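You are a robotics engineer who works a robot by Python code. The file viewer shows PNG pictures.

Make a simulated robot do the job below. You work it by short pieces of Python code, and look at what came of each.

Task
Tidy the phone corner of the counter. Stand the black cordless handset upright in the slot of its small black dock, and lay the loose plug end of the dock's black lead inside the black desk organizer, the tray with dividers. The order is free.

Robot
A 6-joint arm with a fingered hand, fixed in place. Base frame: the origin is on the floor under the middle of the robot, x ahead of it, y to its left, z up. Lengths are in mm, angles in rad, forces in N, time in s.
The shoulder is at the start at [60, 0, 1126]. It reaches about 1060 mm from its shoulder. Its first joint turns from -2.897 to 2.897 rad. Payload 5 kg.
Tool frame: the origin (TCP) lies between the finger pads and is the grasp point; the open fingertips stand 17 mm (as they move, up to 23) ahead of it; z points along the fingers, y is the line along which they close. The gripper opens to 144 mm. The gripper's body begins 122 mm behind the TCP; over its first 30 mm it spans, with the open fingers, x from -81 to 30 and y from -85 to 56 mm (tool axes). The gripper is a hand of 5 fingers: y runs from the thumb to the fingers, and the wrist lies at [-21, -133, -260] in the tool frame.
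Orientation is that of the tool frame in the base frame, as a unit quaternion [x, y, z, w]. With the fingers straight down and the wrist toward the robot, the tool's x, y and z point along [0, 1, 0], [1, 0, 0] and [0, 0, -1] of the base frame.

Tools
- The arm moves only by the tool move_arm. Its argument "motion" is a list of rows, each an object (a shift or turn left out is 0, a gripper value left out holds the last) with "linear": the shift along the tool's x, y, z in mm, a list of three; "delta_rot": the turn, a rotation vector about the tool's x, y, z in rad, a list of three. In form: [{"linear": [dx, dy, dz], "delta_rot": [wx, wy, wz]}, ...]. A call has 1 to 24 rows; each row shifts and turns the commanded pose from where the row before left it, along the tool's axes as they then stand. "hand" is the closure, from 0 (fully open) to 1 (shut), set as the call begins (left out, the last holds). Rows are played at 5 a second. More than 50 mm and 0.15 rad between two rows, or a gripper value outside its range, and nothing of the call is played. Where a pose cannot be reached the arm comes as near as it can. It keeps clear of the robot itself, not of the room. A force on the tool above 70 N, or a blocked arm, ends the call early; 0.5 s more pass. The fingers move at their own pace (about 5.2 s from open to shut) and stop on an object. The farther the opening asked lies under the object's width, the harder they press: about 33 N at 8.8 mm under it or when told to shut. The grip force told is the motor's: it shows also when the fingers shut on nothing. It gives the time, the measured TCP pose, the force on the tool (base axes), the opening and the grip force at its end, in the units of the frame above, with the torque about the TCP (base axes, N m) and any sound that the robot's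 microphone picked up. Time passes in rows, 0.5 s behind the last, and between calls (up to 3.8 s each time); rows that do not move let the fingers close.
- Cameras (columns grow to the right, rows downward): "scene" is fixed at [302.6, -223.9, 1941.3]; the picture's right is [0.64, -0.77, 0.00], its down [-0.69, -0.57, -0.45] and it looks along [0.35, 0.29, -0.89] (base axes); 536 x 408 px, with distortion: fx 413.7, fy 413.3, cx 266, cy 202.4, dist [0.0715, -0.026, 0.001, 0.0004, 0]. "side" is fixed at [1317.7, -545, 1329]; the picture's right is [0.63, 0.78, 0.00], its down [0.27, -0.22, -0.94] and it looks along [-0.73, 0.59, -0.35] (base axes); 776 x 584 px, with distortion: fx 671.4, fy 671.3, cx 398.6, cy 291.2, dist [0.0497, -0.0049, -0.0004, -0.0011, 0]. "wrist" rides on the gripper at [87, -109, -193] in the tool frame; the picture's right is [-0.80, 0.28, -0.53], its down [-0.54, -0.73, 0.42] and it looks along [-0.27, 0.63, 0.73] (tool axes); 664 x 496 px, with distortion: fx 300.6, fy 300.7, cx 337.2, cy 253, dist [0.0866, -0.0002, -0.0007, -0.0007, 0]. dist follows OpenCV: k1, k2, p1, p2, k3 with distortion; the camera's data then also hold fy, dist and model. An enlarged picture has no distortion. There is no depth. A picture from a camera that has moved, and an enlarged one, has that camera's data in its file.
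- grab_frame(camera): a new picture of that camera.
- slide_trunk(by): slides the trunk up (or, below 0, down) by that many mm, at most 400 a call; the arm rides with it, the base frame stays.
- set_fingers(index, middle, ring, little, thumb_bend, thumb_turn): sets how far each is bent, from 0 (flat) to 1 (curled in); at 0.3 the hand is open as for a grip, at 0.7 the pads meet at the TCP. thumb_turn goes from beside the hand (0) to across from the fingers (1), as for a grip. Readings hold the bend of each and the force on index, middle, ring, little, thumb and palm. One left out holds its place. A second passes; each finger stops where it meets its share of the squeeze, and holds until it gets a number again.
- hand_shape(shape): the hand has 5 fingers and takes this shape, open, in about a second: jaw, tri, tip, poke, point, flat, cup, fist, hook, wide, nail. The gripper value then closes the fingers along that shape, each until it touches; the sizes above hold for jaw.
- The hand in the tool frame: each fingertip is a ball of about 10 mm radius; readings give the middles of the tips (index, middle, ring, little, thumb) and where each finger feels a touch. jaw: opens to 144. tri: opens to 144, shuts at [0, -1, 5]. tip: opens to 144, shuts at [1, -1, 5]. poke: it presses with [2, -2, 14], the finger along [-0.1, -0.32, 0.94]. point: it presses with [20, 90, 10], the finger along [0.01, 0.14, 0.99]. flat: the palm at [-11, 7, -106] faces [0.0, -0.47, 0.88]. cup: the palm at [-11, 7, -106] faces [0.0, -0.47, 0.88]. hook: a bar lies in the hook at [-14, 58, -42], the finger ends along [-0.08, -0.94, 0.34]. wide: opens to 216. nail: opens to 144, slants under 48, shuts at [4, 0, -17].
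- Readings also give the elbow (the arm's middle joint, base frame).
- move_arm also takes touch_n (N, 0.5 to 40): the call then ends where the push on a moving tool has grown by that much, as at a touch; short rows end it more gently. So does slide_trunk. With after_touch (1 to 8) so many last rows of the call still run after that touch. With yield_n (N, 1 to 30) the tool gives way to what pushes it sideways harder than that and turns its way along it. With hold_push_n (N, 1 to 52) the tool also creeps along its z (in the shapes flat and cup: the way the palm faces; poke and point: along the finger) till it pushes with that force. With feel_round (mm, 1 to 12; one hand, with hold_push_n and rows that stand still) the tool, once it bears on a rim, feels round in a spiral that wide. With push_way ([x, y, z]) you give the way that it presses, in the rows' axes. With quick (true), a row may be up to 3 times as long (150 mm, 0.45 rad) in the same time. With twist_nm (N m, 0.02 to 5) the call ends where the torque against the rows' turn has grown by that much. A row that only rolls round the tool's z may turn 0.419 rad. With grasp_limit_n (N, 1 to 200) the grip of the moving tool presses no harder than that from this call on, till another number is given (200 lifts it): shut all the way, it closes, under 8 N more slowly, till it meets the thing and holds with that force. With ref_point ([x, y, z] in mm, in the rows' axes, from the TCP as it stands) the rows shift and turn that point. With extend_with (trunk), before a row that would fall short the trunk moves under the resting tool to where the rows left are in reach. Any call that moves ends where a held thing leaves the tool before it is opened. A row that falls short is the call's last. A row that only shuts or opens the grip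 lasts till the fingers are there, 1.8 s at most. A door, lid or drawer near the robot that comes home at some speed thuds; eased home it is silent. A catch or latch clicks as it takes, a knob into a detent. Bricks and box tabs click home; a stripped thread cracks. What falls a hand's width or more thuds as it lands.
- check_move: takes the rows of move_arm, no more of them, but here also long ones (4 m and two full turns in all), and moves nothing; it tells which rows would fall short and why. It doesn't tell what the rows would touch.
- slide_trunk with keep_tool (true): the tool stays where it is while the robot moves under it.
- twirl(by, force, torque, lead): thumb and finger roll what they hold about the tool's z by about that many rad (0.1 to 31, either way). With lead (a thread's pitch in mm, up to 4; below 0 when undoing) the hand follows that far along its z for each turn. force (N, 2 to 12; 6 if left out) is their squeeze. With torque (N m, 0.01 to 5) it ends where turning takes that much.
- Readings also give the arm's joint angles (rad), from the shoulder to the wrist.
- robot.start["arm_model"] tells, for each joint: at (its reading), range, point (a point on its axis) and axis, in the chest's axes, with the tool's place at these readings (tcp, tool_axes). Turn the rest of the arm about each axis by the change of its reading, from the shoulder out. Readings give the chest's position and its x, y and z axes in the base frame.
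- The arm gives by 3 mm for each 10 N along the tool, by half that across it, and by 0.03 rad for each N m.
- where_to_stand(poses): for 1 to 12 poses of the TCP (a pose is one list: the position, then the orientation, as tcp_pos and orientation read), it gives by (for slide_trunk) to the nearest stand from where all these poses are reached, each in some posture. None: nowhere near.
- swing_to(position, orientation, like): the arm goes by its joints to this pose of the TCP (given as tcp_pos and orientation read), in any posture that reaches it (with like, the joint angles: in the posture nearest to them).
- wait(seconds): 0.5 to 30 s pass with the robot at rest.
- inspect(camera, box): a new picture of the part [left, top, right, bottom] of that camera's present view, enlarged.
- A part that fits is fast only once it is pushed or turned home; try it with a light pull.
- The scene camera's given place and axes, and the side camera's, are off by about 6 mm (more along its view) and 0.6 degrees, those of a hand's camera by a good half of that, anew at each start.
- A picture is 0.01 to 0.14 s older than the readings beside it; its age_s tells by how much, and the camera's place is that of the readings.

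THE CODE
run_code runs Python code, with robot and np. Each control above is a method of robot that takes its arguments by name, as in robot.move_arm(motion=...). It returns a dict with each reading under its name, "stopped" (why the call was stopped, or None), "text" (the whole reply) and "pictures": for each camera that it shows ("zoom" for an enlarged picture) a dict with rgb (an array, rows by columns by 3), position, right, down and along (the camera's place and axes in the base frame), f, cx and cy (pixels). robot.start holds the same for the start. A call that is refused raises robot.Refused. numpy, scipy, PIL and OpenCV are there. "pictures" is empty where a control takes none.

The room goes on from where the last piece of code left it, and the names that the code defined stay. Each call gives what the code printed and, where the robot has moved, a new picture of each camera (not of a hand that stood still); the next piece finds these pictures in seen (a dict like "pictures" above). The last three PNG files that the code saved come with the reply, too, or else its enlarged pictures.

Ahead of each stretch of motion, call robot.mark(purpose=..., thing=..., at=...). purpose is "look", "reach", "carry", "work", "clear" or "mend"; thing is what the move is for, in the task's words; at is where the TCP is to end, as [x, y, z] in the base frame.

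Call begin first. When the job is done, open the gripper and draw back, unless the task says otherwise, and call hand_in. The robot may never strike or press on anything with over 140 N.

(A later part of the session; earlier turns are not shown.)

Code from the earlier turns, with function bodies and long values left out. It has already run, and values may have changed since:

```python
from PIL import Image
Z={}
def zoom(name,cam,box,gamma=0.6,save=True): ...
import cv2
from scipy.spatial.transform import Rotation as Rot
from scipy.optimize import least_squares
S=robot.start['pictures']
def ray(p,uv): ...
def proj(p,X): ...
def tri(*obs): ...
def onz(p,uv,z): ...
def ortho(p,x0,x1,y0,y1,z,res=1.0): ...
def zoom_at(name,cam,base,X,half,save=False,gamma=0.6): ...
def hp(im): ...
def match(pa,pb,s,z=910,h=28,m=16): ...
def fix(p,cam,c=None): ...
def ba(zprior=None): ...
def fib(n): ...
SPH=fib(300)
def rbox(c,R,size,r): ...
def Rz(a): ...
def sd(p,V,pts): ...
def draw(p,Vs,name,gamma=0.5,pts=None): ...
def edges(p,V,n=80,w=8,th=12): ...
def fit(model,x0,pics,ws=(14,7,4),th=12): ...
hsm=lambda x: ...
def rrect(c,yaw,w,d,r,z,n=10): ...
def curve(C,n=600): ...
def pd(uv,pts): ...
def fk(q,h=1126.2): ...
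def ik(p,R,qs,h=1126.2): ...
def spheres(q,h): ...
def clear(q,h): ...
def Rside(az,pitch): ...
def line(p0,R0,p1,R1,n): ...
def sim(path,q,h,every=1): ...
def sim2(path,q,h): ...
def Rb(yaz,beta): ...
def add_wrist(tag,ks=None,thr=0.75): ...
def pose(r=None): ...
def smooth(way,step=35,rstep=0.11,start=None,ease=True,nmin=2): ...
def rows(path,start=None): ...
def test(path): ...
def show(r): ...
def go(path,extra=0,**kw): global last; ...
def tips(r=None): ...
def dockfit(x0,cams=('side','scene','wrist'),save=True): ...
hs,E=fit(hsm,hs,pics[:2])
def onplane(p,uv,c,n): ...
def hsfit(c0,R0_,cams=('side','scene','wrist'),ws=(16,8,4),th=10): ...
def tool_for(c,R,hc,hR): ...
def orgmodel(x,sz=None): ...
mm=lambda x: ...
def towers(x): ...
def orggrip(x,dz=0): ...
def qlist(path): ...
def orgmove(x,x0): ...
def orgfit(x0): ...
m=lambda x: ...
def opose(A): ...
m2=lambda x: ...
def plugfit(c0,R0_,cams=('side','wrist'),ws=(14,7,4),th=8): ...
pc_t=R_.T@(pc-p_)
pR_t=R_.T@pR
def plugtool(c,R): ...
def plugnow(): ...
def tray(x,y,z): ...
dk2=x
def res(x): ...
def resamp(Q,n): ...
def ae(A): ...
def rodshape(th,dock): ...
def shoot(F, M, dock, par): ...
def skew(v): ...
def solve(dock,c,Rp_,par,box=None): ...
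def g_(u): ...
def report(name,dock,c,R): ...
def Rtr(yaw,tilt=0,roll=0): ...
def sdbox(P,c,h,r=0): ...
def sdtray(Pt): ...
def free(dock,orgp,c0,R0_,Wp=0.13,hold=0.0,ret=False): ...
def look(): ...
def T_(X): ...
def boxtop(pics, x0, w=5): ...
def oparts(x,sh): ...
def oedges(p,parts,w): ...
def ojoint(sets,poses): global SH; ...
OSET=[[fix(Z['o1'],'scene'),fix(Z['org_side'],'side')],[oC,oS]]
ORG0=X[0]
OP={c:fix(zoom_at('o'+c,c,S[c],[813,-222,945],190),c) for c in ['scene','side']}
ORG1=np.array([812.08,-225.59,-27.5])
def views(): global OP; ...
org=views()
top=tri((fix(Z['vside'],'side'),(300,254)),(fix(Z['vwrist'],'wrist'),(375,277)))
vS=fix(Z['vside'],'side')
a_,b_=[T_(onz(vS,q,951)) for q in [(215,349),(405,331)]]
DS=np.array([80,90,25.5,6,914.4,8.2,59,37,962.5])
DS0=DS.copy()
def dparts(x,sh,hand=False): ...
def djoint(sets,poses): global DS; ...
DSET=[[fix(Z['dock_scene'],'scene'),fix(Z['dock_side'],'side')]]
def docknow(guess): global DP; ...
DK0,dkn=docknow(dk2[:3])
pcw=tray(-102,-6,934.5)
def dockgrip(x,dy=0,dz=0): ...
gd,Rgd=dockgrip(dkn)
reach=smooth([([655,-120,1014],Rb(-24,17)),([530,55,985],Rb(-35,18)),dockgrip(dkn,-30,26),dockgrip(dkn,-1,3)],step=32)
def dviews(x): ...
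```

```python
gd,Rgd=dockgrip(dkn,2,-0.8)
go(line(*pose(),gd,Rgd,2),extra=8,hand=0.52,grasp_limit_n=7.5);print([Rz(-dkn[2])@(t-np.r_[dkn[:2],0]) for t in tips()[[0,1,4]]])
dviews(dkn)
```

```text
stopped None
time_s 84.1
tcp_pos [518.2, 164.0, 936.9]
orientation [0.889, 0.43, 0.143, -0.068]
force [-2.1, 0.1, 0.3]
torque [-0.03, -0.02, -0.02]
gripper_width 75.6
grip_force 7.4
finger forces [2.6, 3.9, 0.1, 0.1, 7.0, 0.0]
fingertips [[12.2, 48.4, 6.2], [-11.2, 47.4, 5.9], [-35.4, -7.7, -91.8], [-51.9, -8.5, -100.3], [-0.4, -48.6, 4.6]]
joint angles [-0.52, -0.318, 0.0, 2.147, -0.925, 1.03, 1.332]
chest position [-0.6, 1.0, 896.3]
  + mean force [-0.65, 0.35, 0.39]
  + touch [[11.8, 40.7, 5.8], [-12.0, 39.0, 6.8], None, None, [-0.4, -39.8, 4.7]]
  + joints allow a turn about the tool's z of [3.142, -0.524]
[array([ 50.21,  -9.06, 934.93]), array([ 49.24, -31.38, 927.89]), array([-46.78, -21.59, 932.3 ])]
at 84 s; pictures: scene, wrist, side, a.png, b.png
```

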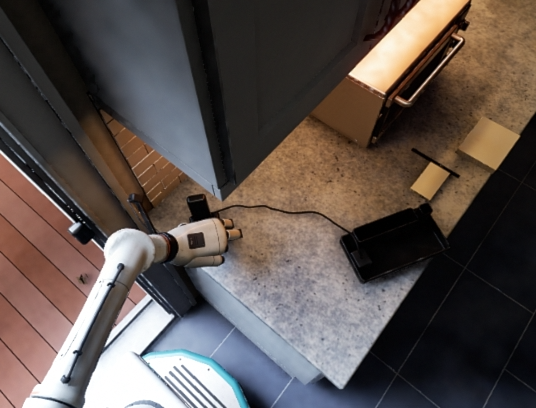

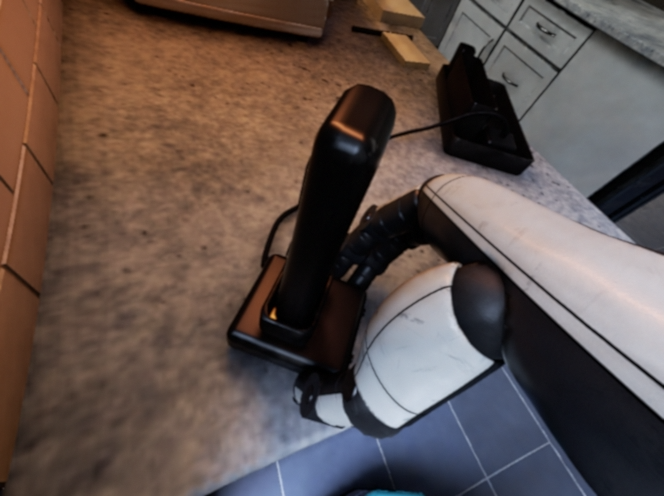

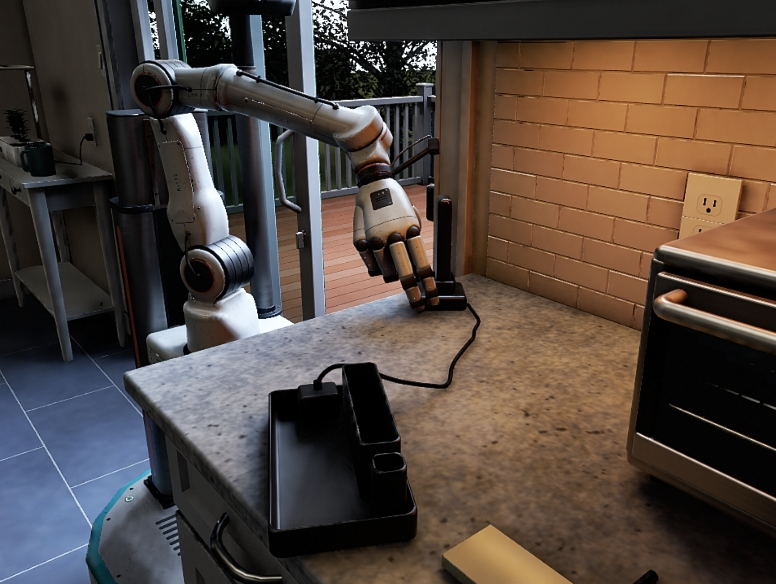

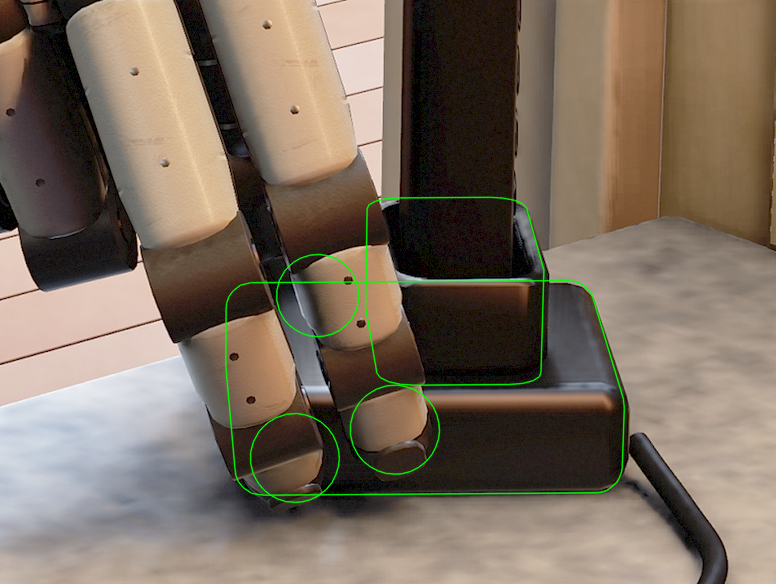

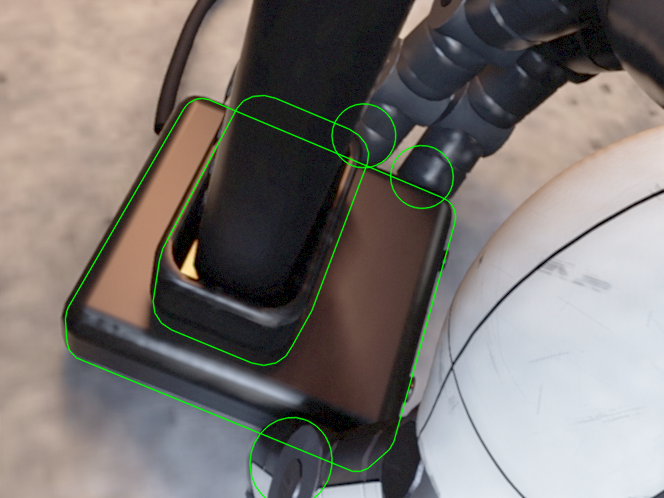

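```python
def dockheld(x0):
    pics=[fix(zoom_at('v'+c,c,robot.grab_frame(camera=c)['pictures'][c],[x0[0],x0[1],935],90),c) for c in ['side','wrist']]
    x,E=fit(lambda x:dparts(x,DS)[0],x0,pics,ws=(8,5,3),th=18)
    for p,e,n in zip(pics,E,'ab'): draw(p,dparts(x,DS),n,pts=e)
    print('from start',x-DK0,np.linalg.norm((x-DK0)[:2]));return x
xa=dockheld(dkn+[1.3,0.3,0])
xt=DK0+[15.5,-44.5,-27.4]
path=[tool_for([*(xa+(xt-xa)*t)[:2],0.3*t],Rz((xa+(xt-xa)*t)[2]),np.r_[xa[:2],0],Rz(xa[2])) for t in [.04,.12,.24,.38,.52,.66,.79,.9,.97,1]]
go(path,touch_n=8,grasp_limit_n=10)
xb=dockheld(xt)
draw(fix(zoom_at('vp','side',S['side'],tray(-100,5,950),75),'side'),[],'c',0.45);
```

```text
[532.12 182.74 -37.8 ] med 0.08131945761296232 52
from start [ 20.22 -51.71 -37.6 ] 55.51994390072906
stopped None
time_s 86.3
tcp_pos [514.5, 168.7, 936.9]
orientation [0.848, 0.506, 0.136, -0.078]
force [-0.6, -1.0, -0.7]
torque [0.05, -0.02, -0.06]
gripper_width 75.0
grip_force 10.8
finger forces [3.9, 4.8, 0.0, 0.0, 8.5, 0.1]
fingertips [[13.6, 47.5, 6.0], [-11.2, 47.4, 5.9], [-35.7, -6.2, -93.3], [-51.9, -8.5, -100.3], [0.2, -48.2, 4.1]]
joint angles [-0.456, -0.351, 0.0, 2.173, -0.763, 0.887, 1.108]
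chest position [-0.5, 1.0, 896.3]
  + touch [[13.0, 40.4, 6.0], [-12.0, 39.4, 5.9], None, None, [0.7, -39.5, 3.1]]
  + joints allow a turn about the tool's z of [3.316, -0.349]
[527.65 189.38 -29.29] med 0.11974439796103224 51
from start [ 15.76 -45.07 -29.09] 47.74160099462668
at 86 s; pictures: scene, wrist, side, a.png, b.png, c.png
```

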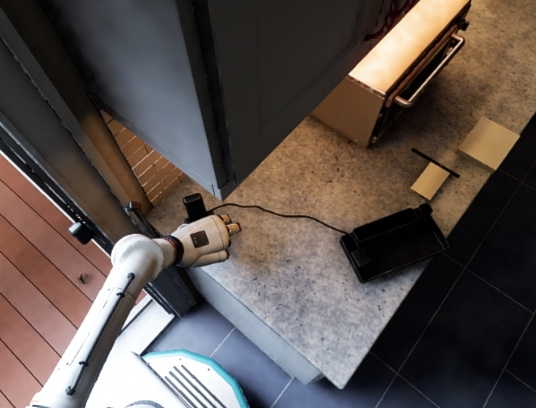

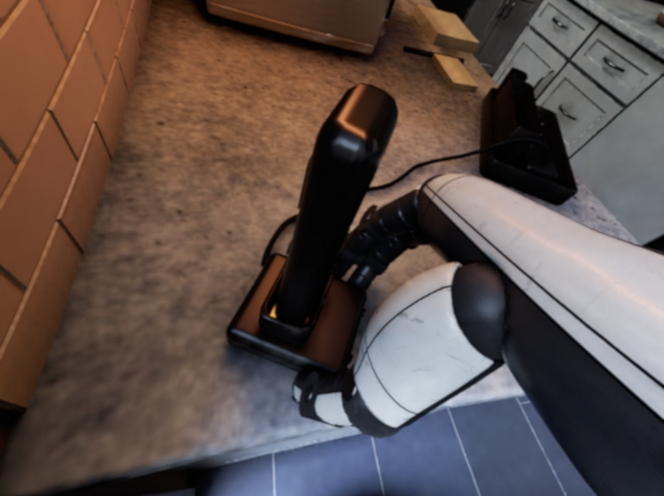

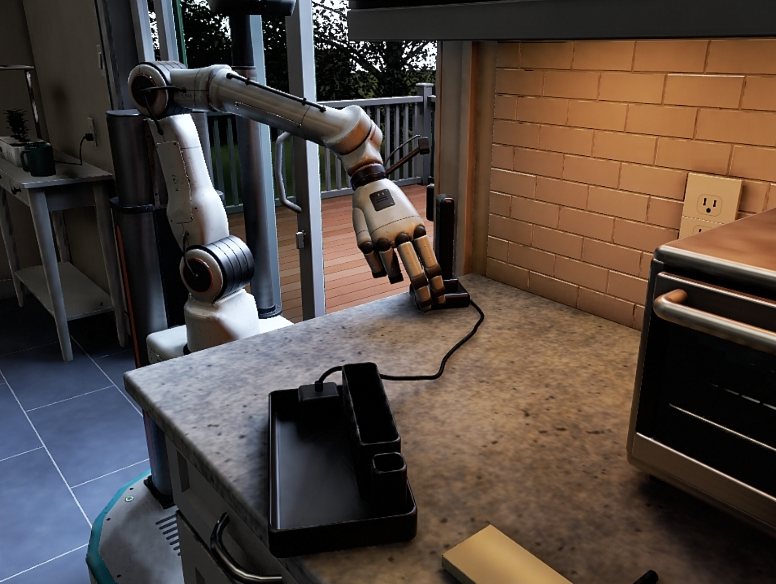

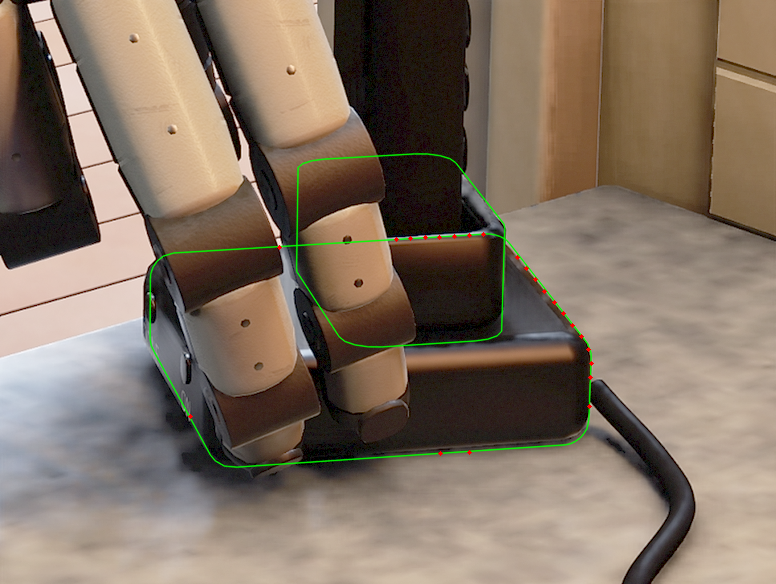

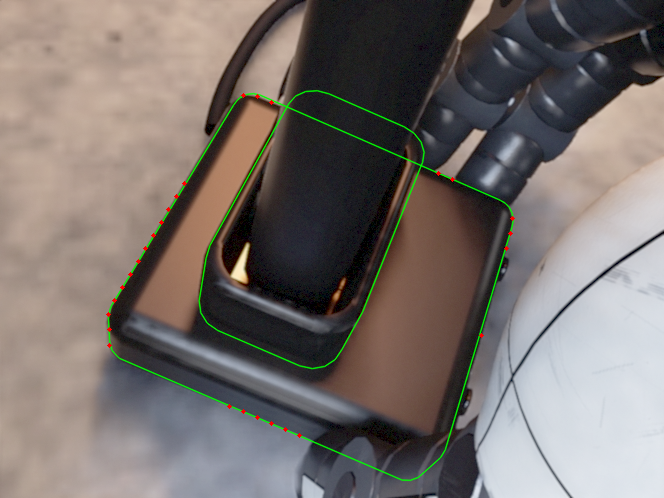

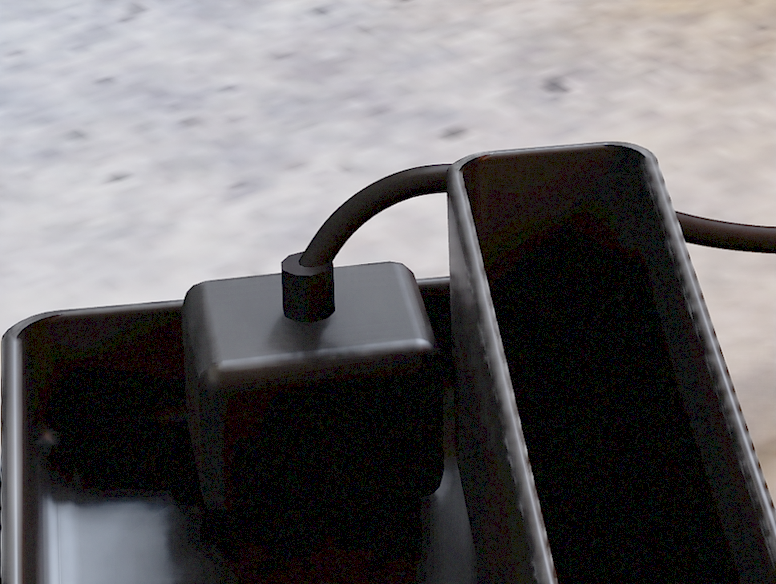

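```python
vS,vW=fix(Z['vside'],'side'),fix(Z['vwrist'],'wrist')
on,dn=tri((vS,(186,367)),(vW,(503,269))),tri((vS,(151,306)),(vW,(466,402)));print(on,dn)
on0=tri((fix(Z['dock_side'],'side'),(274,408)),(fix(Z['dock_scene'],'scene'),(409,243)),(fix(Z['dock_wrist'],'wrist'),(502,266)))
dn0=tri((fix(Z['dock_side'],'side'),(154,359)),(fix(Z['dock_scene'],'scene'),(331,324)),(fix(Z['dock_wrist'],'wrist'),(439,390)));print(on0,dn0)
def yawof(a,b): return np.degrees(np.arctan2((a-b)[1],(a-b)[0]))
print(yawof(on[0],dn[0]),yawof(onz(vW,(503,269),929),onz(vW,(466,402),929)),yawof(on0[0],dn0[0]))
print('top edges',yawof(onz(vW,(492,206),940),onz(vW,(434,434),940)),yawof(onz(vW,(256,105),940),onz(vW,(135,311),940)))
R=pose()[1];print('hand',np.degrees(np.arctan2(R[1,1],R[0,1])))
print(robot.wait(seconds=3)['mean force'])
```

```text
(array([522.98, 139.15, 932.27]), array([0.21, 0.21])) (array([487.61, 158.5 , 932.44]), array([0.1, 0.1]))
(array([531.74, 187.86, 932.66]), array([0.17, 0.23, 0.17])) (array([491.59, 187.88, 932.73]), array([0.13, 0.03, 0.12]))
-28.67999310818064 -28.473294679925846 -0.026541130443623374
top edges -26.252433011717073 -29.32964023996092
hand -28.399723693665766
[0.35, 0.3, -0.05]
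at 89 s; pictures: scene, wrist, side
```

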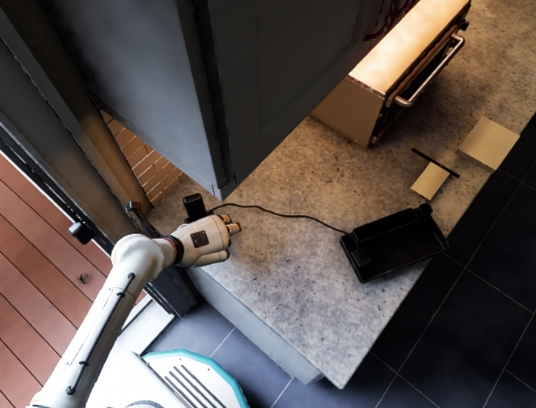

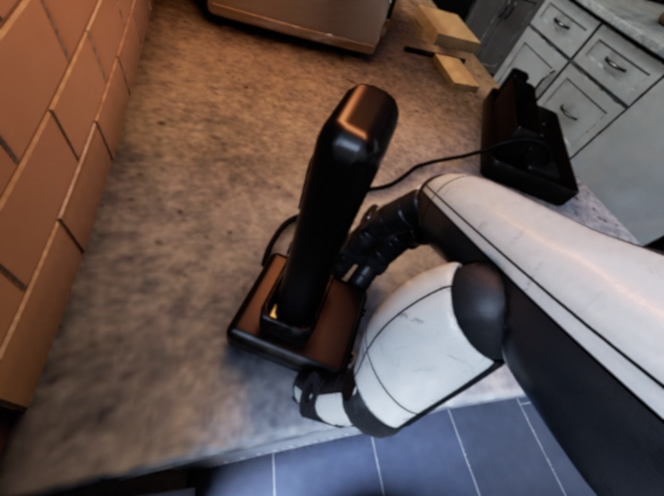

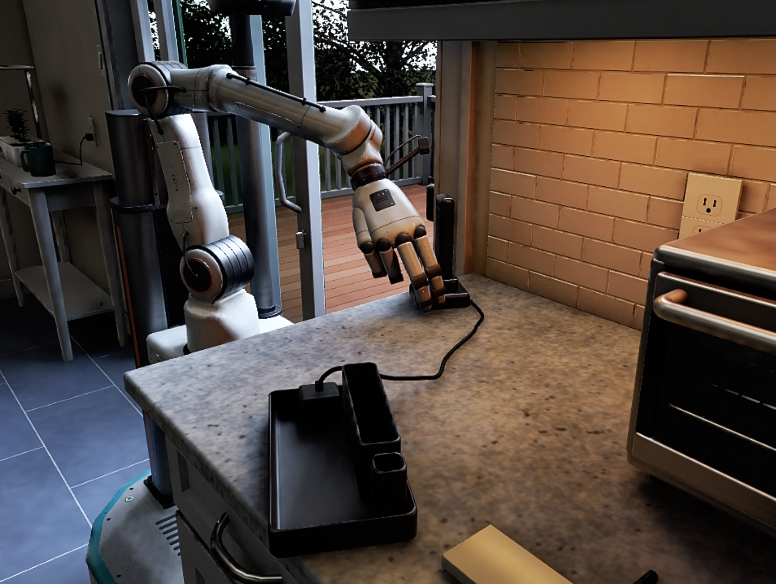

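```python
xa=np.array([527.5,189.4,-28.65]);xt=xa+[-0.3,0.7,1.6]
path=[tool_for([*(xa+(xt-xa)*t)[:2],0],Rz((xa+(xt-xa)*t)[2]),np.r_[xa[:2],0],Rz(xa[2])) for t in [.5,1]]
go(path)
xb=dockheld(xt)
robot.mark(purpose='clear',thing='dock',at=[490,60,1010])
p,R=pose();RD=Rz(-27)
go([(p,R)]*4+[(p+RD@[0,-2,3],R),(p+RD@[0,-8,12],R),(p+RD@[0,-20,24],R)],hand=0.28)
xc=dockheld(xb)
```

```text
stopped None
time_s 90.2
tcp_pos [516.5, 168.8, 936.6]
orientation [0.84, 0.518, 0.136, -0.083]
force [0.3, -0.8, -0.7]
torque [0.0, 0.05, -0.08]
gripper_width 74.9
grip_force 9.6
finger forces [4.4, 5.0, 0.0, 0.1, 8.7, 0.0]
fingertips [[12.6, 47.5, 6.3], [-11.2, 47.4, 5.9], [-35.7, -6.2, -93.3], [-51.9, -8.5, -100.3], [-0.5, -48.0, 4.2]]
joint angles [-0.442, -0.354, 0.0, 2.176, -0.726, 0.86, 1.063]
chest position [-0.5, 1.0, 896.3]
  + touch [[12.3, 40.3, 5.1], [-11.5, 39.3, 5.3], None, None, [0.9, -40.6, 4.1]]
  + joints allow a turn about the tool's z of [3.316, -0.349]
[526.24 189.47 -26.59] med 0.19231830785191345 49
from start [ 14.35 -44.98 -26.39] 47.21275754673182
stopped None
time_s 93.0
tcp_pos [507.8, 150.5, 962.5]
orientation [0.84, 0.519, 0.137, -0.082]
force [-0.3, -0.3, 0.5]
torque [0.01, 0.03, 0.02]
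gripper_width 104.1
grip_force 0.1
finger forces [0.0, 0.0, 0.0, 0.1, 0.0, 0.0]
fingertips [[12.0, 62.2, 6.0], [-12.1, 60.7, 5.9], [-35.4, -10.4, -79.0], [-50.9, -11.0, -88.3], [0.1, -64.4, 4.1]]
joint angles [-0.4, -0.414, 0.0, 2.162, -0.674, 0.909, 0.948]
chest position [-0.7, 0.9, 896.3]
  + joints allow a turn about the tool's z of [3.316, -0.349]
[527.4  190.44 -26.51] med 0.1951695066755764 73
from start [ 15.5  -44.01 -26.31] 46.662690455600334
at 93 s; pictures: scene, wrist, side, a.png, b.png
```

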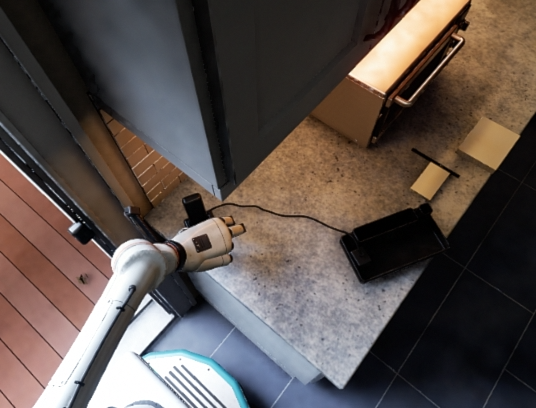

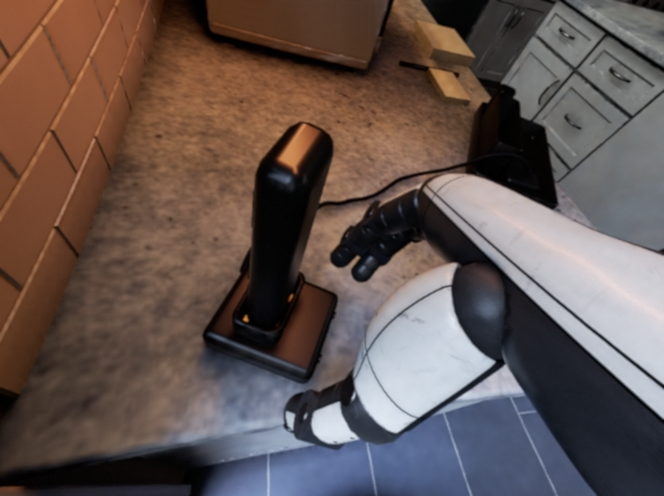

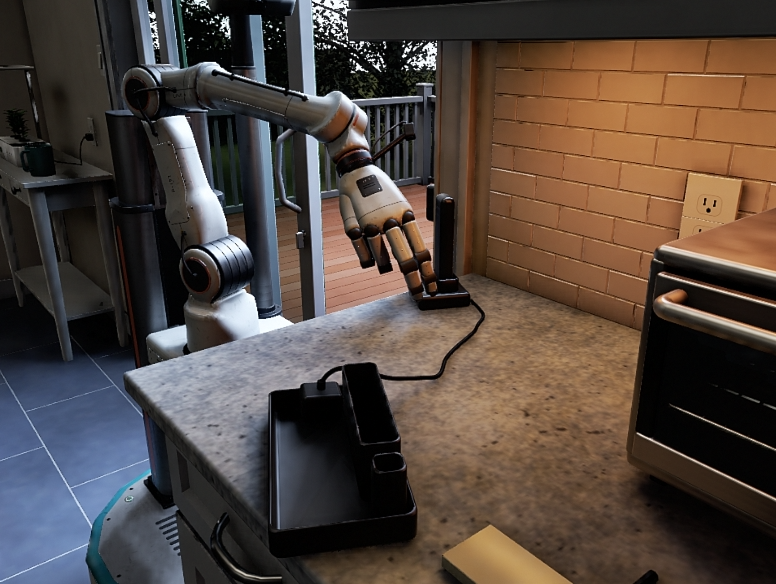

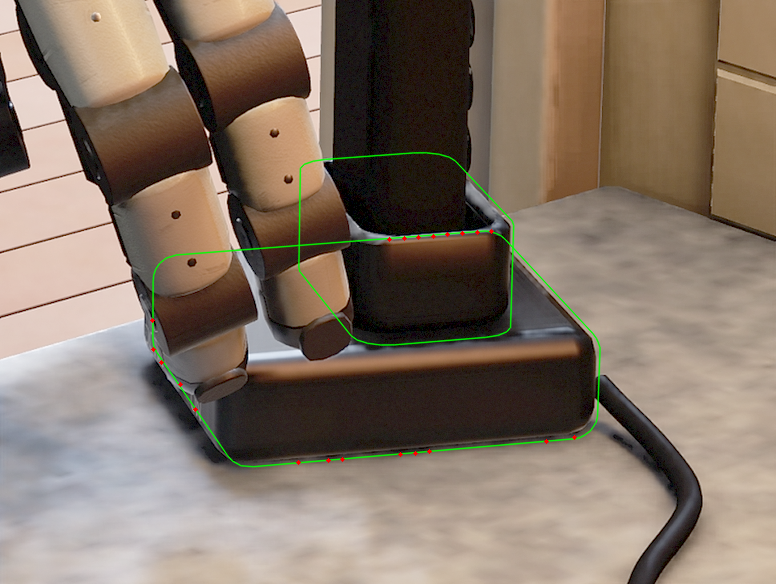

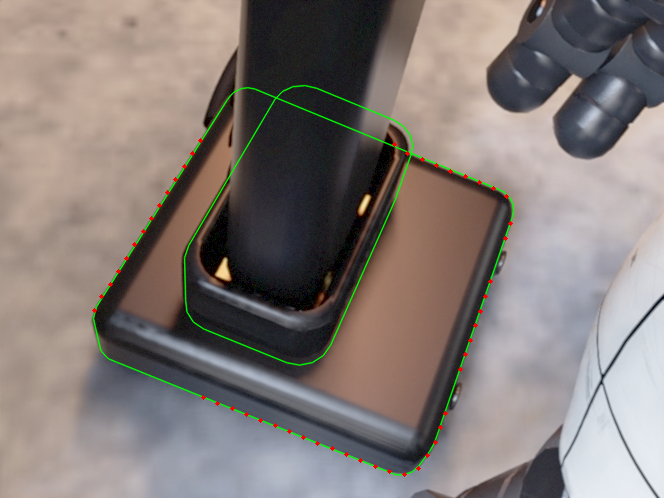

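```python
def orgnow():
    global OP
    OP={c:fix(zoom_at('o'+c,c,S[c],[813,-222,945],190),c) for c in ['scene','side']}
    return ojoint(OSET+[[OP['scene'],OP['side']]],[ORG0,ORG1,org])[0][-1]
o_a=orgnow()
last=robot.wait(seconds=8)
xd=dockheld(xc);o_b=orgnow();print(xd-xc,o_b-o_a)
draw(fix(zoom_at('vp','scene',S['scene'],tray(-90,5,945),75),'scene'),[],'a',0.45);draw(fix(zoom_at('vp2','side',S['side'],tray(-100,5,950),75),'side'),[],'c',0.45);
```

```text
[249.07 129.87 918.41 943.93 -15.34  40.11 169.87  39.81 982.42 100.17  42.16  29.62] 0.11936637728821756 654
[ 812.05 -225.58  -27.49] [-14.68  40.83 -24.2 ] 43.3837573324723
[ 811.28 -220.11  -28.84] [-15.45  46.29 -25.54] 48.80212426982363
[526.4  189.78 -26.61] med 0.1738624138352886 77
from start [ 14.51 -44.66 -26.41] 46.961018183282015
[249.08 129.89 918.48 943.92 -15.3   40.1  169.84  39.79 982.44 100.19  42.15  29.58] 0.12136646327521161 654
[ 812.05 -225.59  -27.49] [-14.67  40.82 -24.2 ] 43.37481660152872
[ 811.25 -220.11  -28.83] [-15.47  46.29 -25.54] 48.80974399071505
[-1.   -0.65 -0.1 ] [-0.03 -0.    0.01]
at 101 s; pictures: scene, wrist, side, b.png, a.png, c.png
```

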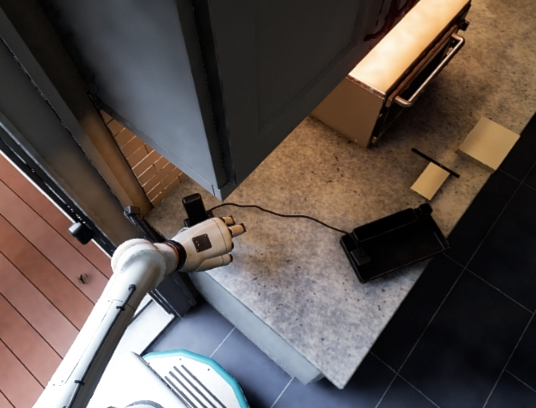

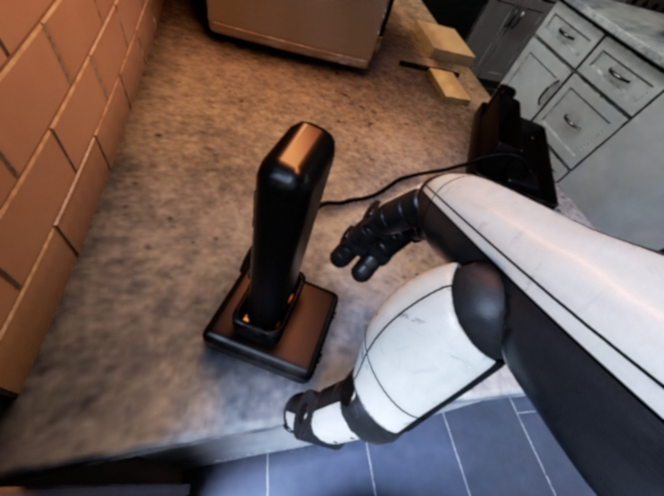

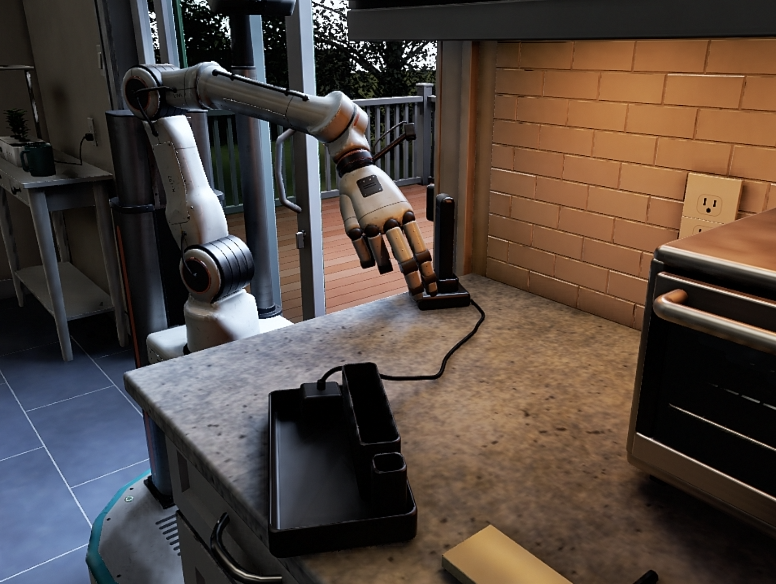

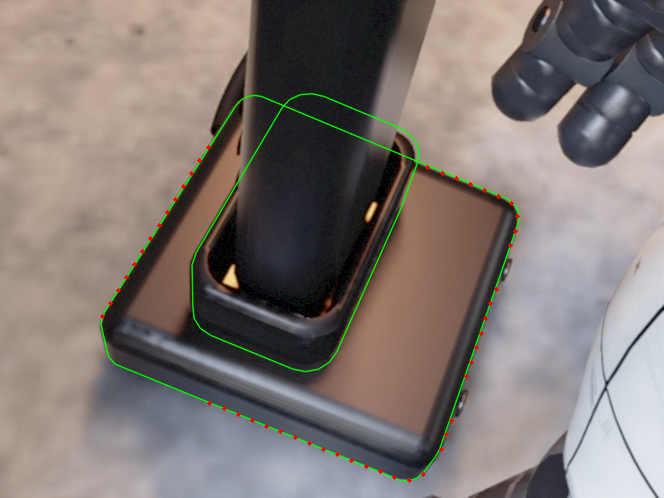

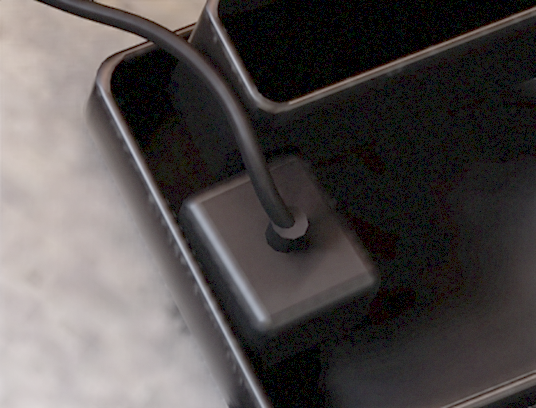

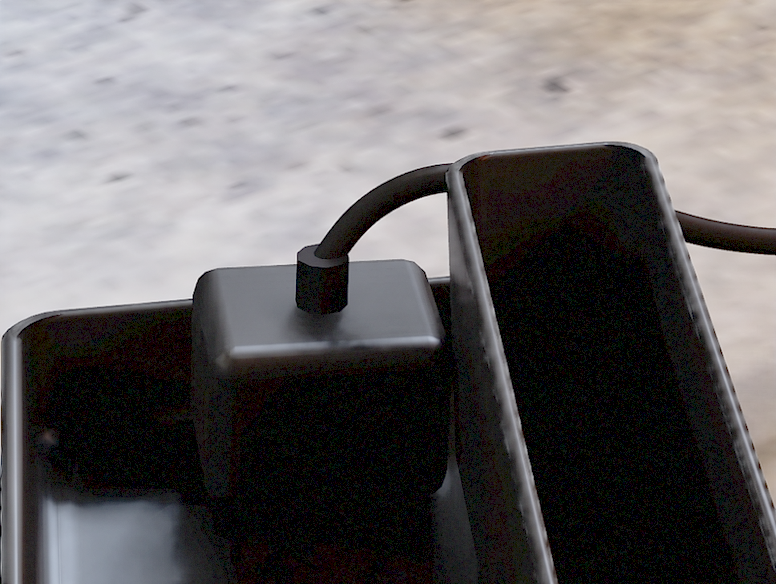

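```python
p,R=pose()
path=smooth([([498,120,985],R),([505,30,1040],Rb(-20,18))],step=28)
test(path)
if robot.check_move(motion=rows(path))['text'].startswith('every'):
    robot.mark(purpose='clear',thing='dock',at=[505,30,1040])
    go(path,hand=0.0)
    XD=docknow(xd)
    sl=XD[-1][:2]+(Rz(XD[-1][2])@[0,7.6,0])[:2]
    hc2,hR2=hsfit(np.array([*sl,1021.6]),Rz(XD[-1][2]+90),cams=('side','scene'),ws=(16,8,4));print(hc2-hR2[:,2]*hs[5]/2,sl)
    draw(DP[0],dparts(XD[-1],DS),'c');
```

```text
start [-0.38 -0.43  2.16 -0.66  0.92  0.91] end [ 0.07 -0.46  2.01 -0.19  1.05  0.08] min|q6| 0.92 maxq7 0.91 maxq4 2.16 minq4 2.01 dq 0.16 err 0.0 {'cab': (79, 'cam'), 'wall': (77, 'cam'), 'counter': (103, 'kn'), 'oven': (439, 'kn'), 'tiles': (98, 'cam')}
8 rows, max 24.28713246292048 0.02631307414661602
another posture of the arm reaches the last pose; with extend_with the robot looks for a place from which the rows are in reach)
fingertips at the last pose, as now bent (base frame): [[567.0, 21.0, 1037.0], [559.0, 0.0, 1030.0], [476.0, -21.0, 1104.0], [469.0, -37.0, 1107.0], [445.0, 53.0, 1036.0]]
at 101 s; pictures: scene, wrist, side
```

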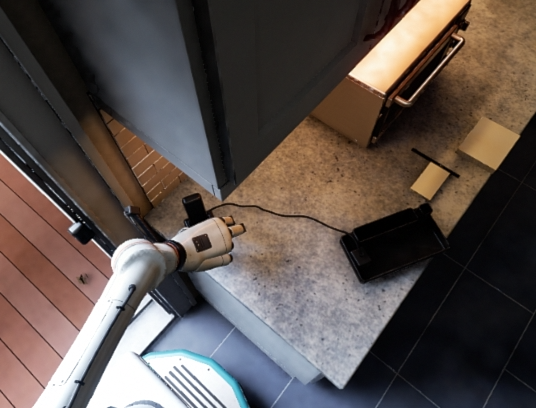

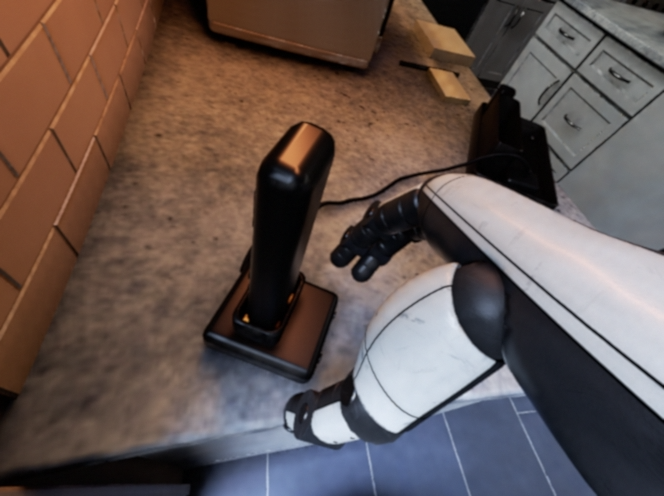

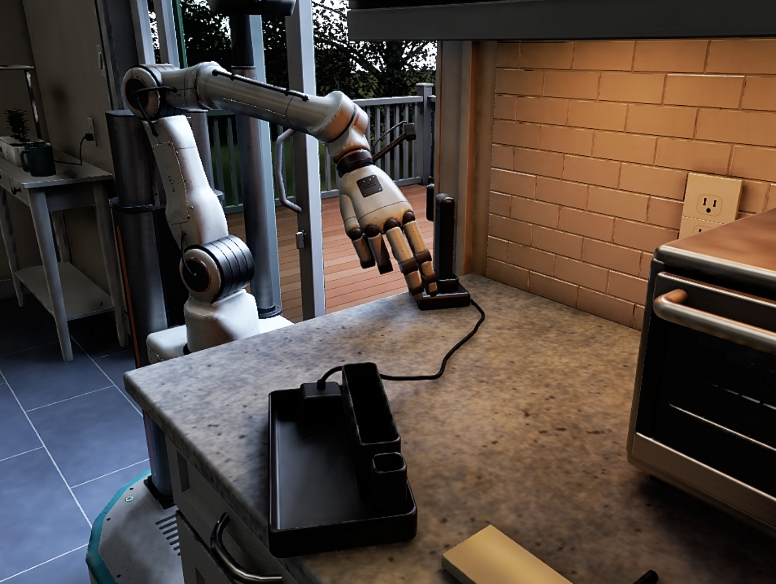

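```python
p,R=pose()
path=smooth([([510,115,985],R),([565,-40,1060],Rb(-22,18))],step=30)
test(path)
if robot.check_move(motion=rows(path))['text'].startswith('every'):
    robot.mark(purpose='clear',thing='dock',at=[565,-40,1060])
    go(path,hand=0.0)
    XD=docknow(xd)
    sl=XD[-1][:2]+(Rz(XD[-1][2])@[0,7.6,0])[:2]
    hc2,hR2=hsfit(np.array([*sl,1021.6]),Rz(XD[-1][2]+90),cams=('side','scene'),ws=(16,8,4));print(hc2-hR2[:,2]*hs[5]/2,sl)
    draw(DP[0],dparts(XD[-1],DS),'c');
```

```text
start [-0.37 -0.42  2.15 -0.65  0.92  0.9 ] end [ 0.24 -0.26  1.8  -0.09  1.08 -0.1 ] min|q6| 0.92 maxq7 0.90 maxq4 2.15 minq4 1.80 dq 0.15 err 0.0 {'cab': (27, 'cam'), 'wall': (79, 'cam'), 'counter': (104, 'kn'), 'oven': (381, 'kn'), 'tiles': (99, 'cam')}
10 rows, max 28.66058093070547 0.012429504630856823
every row is in reach
fingertips at the last pose, as now bent (base frame): [[627.0, -51.0, 1057.0], [618.0, -72.0, 1049.0], [534.0, -90.0, 1123.0], [527.0, -106.0, 1127.0], [506.0, -15.0, 1055.0]]
stopped None
time_s 104.1
tcp_pos [564.9, -38.3, 1059.4]
orientation [0.819, 0.552, 0.129, -0.089]
force [0.1, 1.1, -0.4]
torque [0.01, -0.03, 0.01]
gripper_width 135.5
grip_force 0.2
finger forces [0.1, 0.0, 0.0, 0.1, 0.0, 0.0]
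fingertips [[11.7, 78.1, 6.7], [-12.7, 82.0, 6.4], [-35.4, -10.4, -79.0], [-50.9, -11.0, -88.3], [-0.3, -83.1, 1.4]]
joint angles [0.236, -0.265, 0.0, 1.801, -0.096, 1.08, -0.098]
chest position [-0.4, 0.6, 896.3]
  + joints allow a turn about the tool's z of [1.745, -2.094]
[ 79.68  89.68  25.2    6.57 914.94   7.88  60.52  37.64 962.66] 0.08600235072634232 264
dock [527.02 188.9  -26.32] [ 15.29 -45.18 -26.14] 47.69088053591886
[ 529.51  196.21 1021.76    0.54    0.13   -0.76] med 0.21348268993810732 131
centre [ 529.51  196.21 1021.76] up [0.002, -0.009, 1.0] tilt 0.5516546400385091 yaw 62.9228504732914
[529.34 196.93 944.89] [530.39 195.71]
at 106 s; pictures: scene, wrist, side, a.png, b.png, c.png
```

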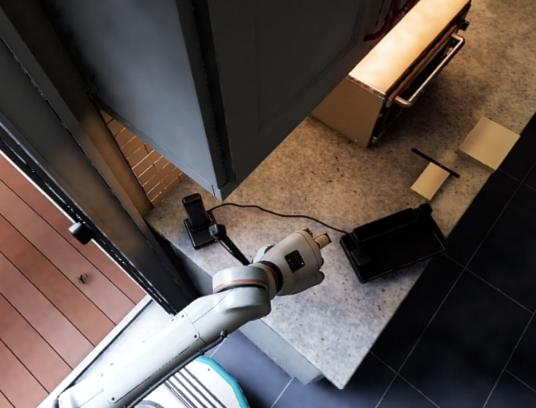

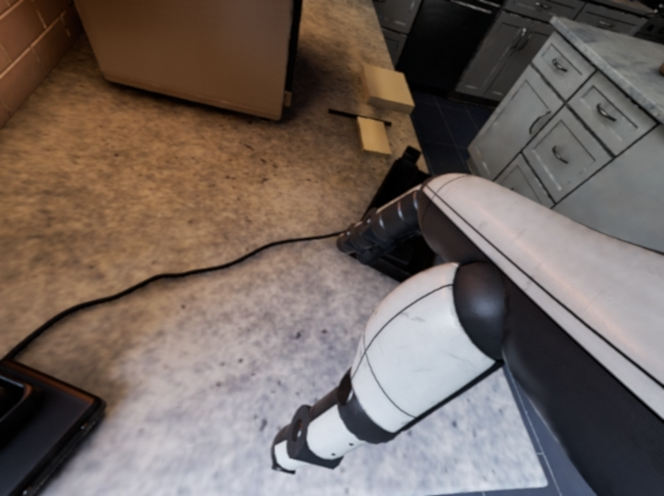

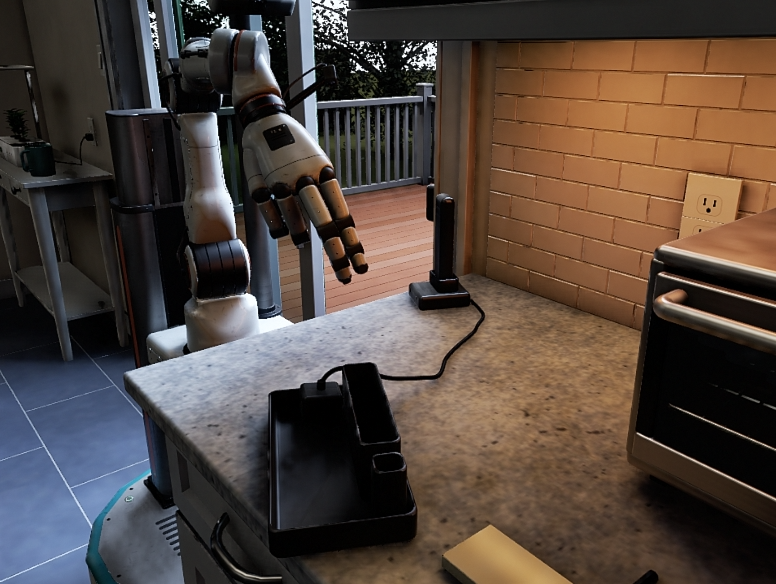

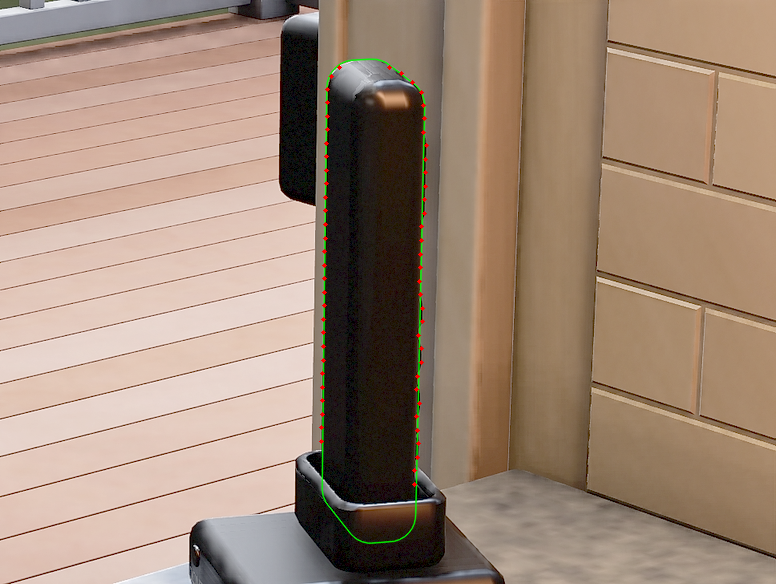

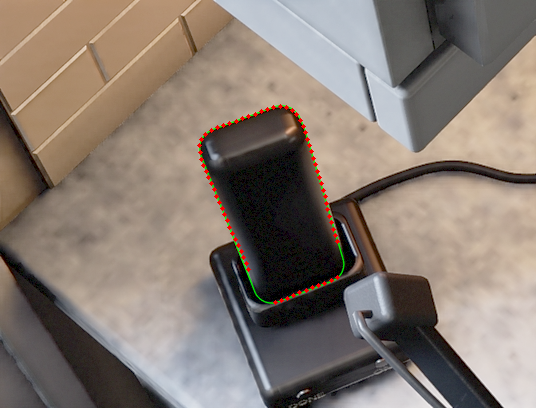

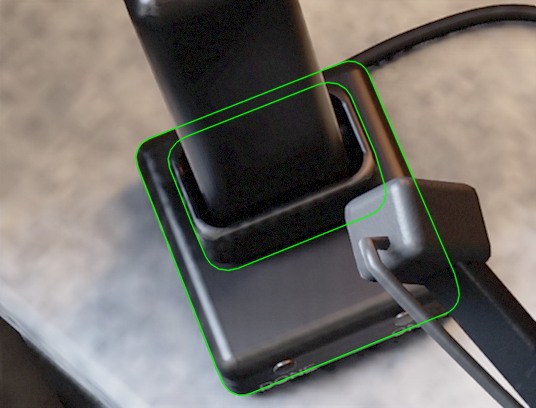

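```python
def trayortho(p,x,z,res=0.25):
    xs=np.arange(-135,135,res);ys=np.arange(75,-75,-res);X_,Y_=np.meshgrid(xs,ys)
    P=np.stack([X_.ravel(),Y_.ravel(),np.zeros(X_.size)],1)@Rz(x[2]).T+[x[0],x[1],z];uv=proj(p,P).astype(np.float32)
    return cv2.remap(np.array(p['rgb']),uv[:,0].reshape(X_.shape),uv[:,1].reshape(X_.shape),cv2.INTER_CUBIC)
pn=fix(zoom_at('on','scene',S['scene'],[813,-222,945],190),'scene')
ims=[]
for p,x in [(fix(Z['o1'],'scene'),ORG0),(pn,o_b)]:
    im=((trayortho(p,x,944)/255)**0.45*255).astype(np.uint8);g=im.mean(2)
    def ridge(v,a,b): i=a+np.argmax(cv2.GaussianBlur(v[None],(0,0),2)[0][a:b]-cv2.GaussianBlur(v[None],(0,0),6)[0][a:b]);return i*.25
    print('left',ridge(g[330:500].mean(0),30,75)-135,'front',75-ridge(g[:,300:900].mean(1),535,575),'right',ridge(g[470:520].mean(0),1010,1050)-135)
    g2=((trayortho(p,x,982.5)/255)**0.45*255).mean(2);print('box front',75-ridge(g2[:,250:700].mean(1),195,235),'box left',ridge(g2[110:180].mean(0),125,160)-135,'box right',ridge(g2[110:180].mean(0),795,830)-135)
    ims.append(cv2.resize(im,None,fx=.7,fy=.7))
print(ORG0,o_b,np.linalg.norm((o_b-ORG0)[:2]))
Image.fromarray(np.vstack(ims)).save('a.png')
A=np.array(robot.inspect(camera='side',box=[270,180,510,430])['pictures']['zoom']['rgb']).astype(float)
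last=robot.wait(seconds=4)
B=np.array(robot.inspect(camera='side',box=[270,180,510,430])['pictures']['zoom']['rgb']).astype(float)
Image.fromarray(((B/255)**0.6*255).astype(np.uint8)).save('b.png');Image.fromarray(np.clip(128+4*(B-A),0,255).astype(np.uint8)).save('c.png')
```

```text
left -123.5 front -62.25 right 122.5
box front 22.0 box left -98.75 box right 68.5
left -124.0 front -62.25 right 122.0
box front 22.25 box left -99.0 box right 68.25
[ 826.69 -266.41   -3.29] [ 811.25 -220.11  -28.83] 48.802266125603914
at 113 s; pictures: scene, wrist, side, a.png, b.png, c.png
```

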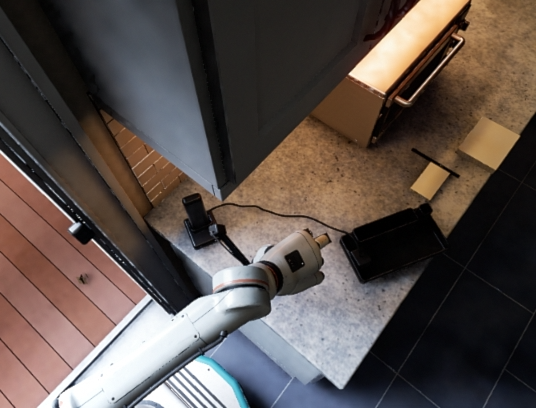

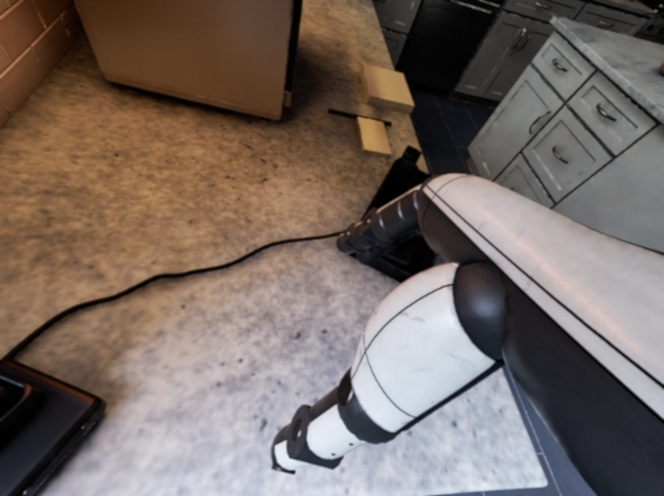

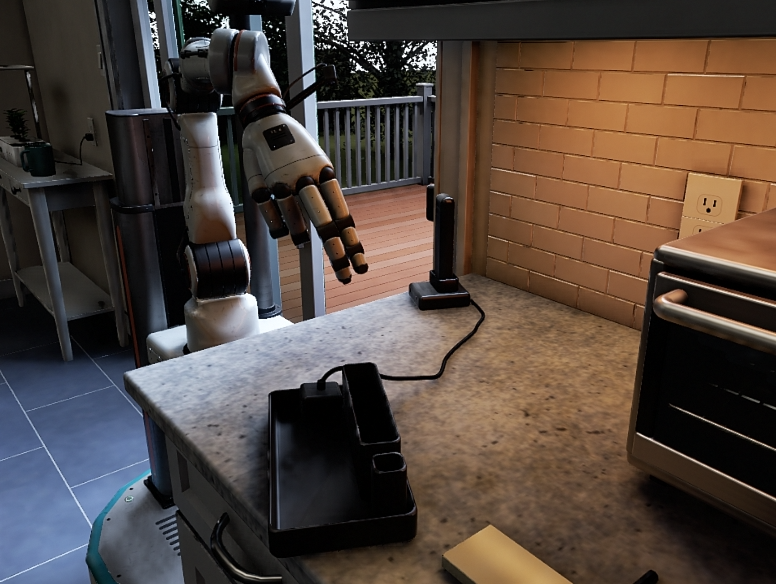

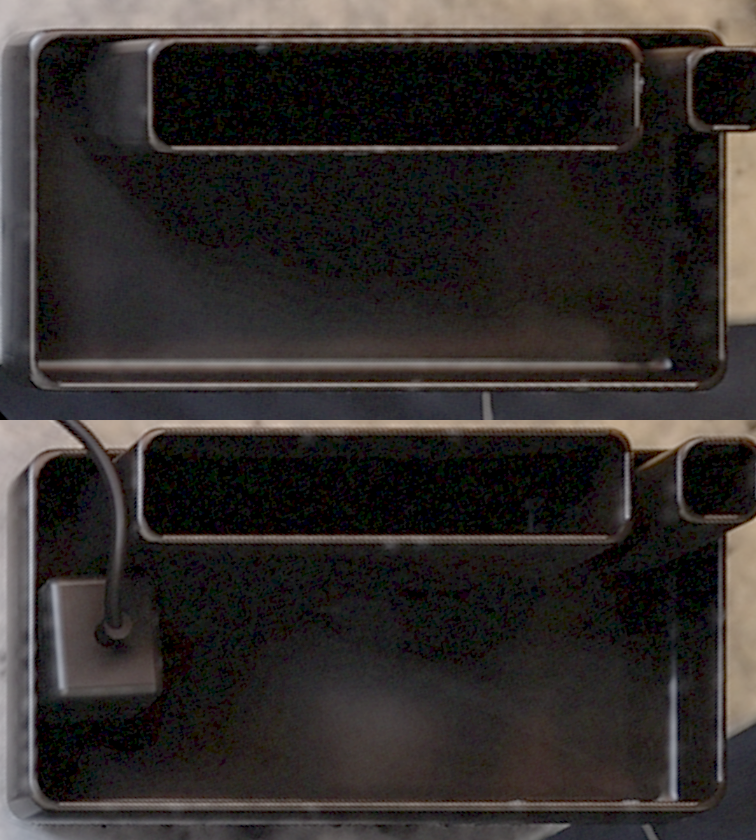

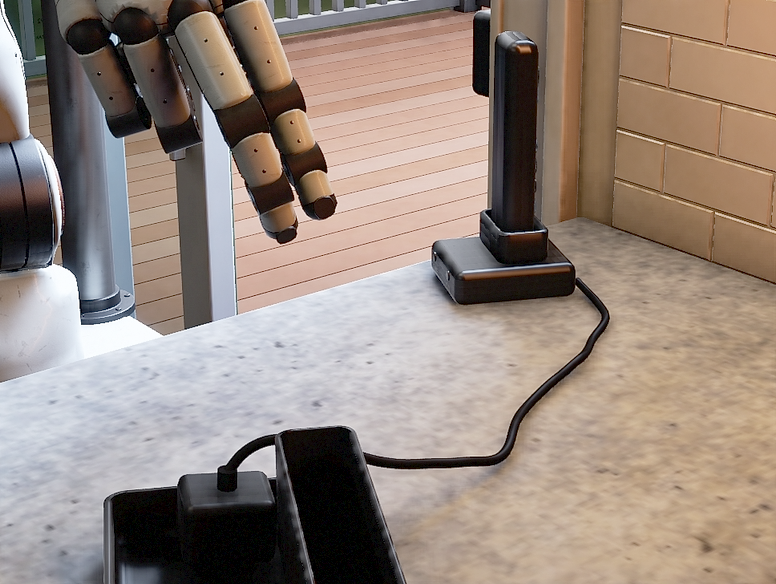

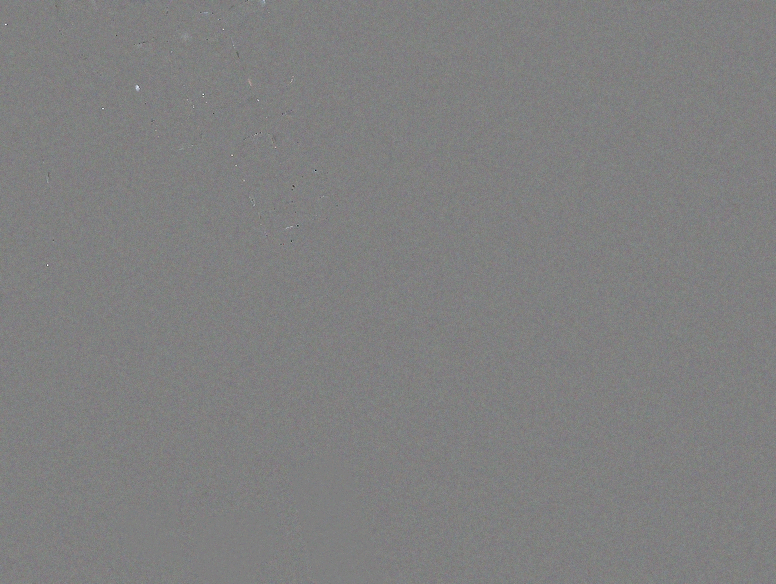

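Request:
hand_in()

```text
Handed in.
```

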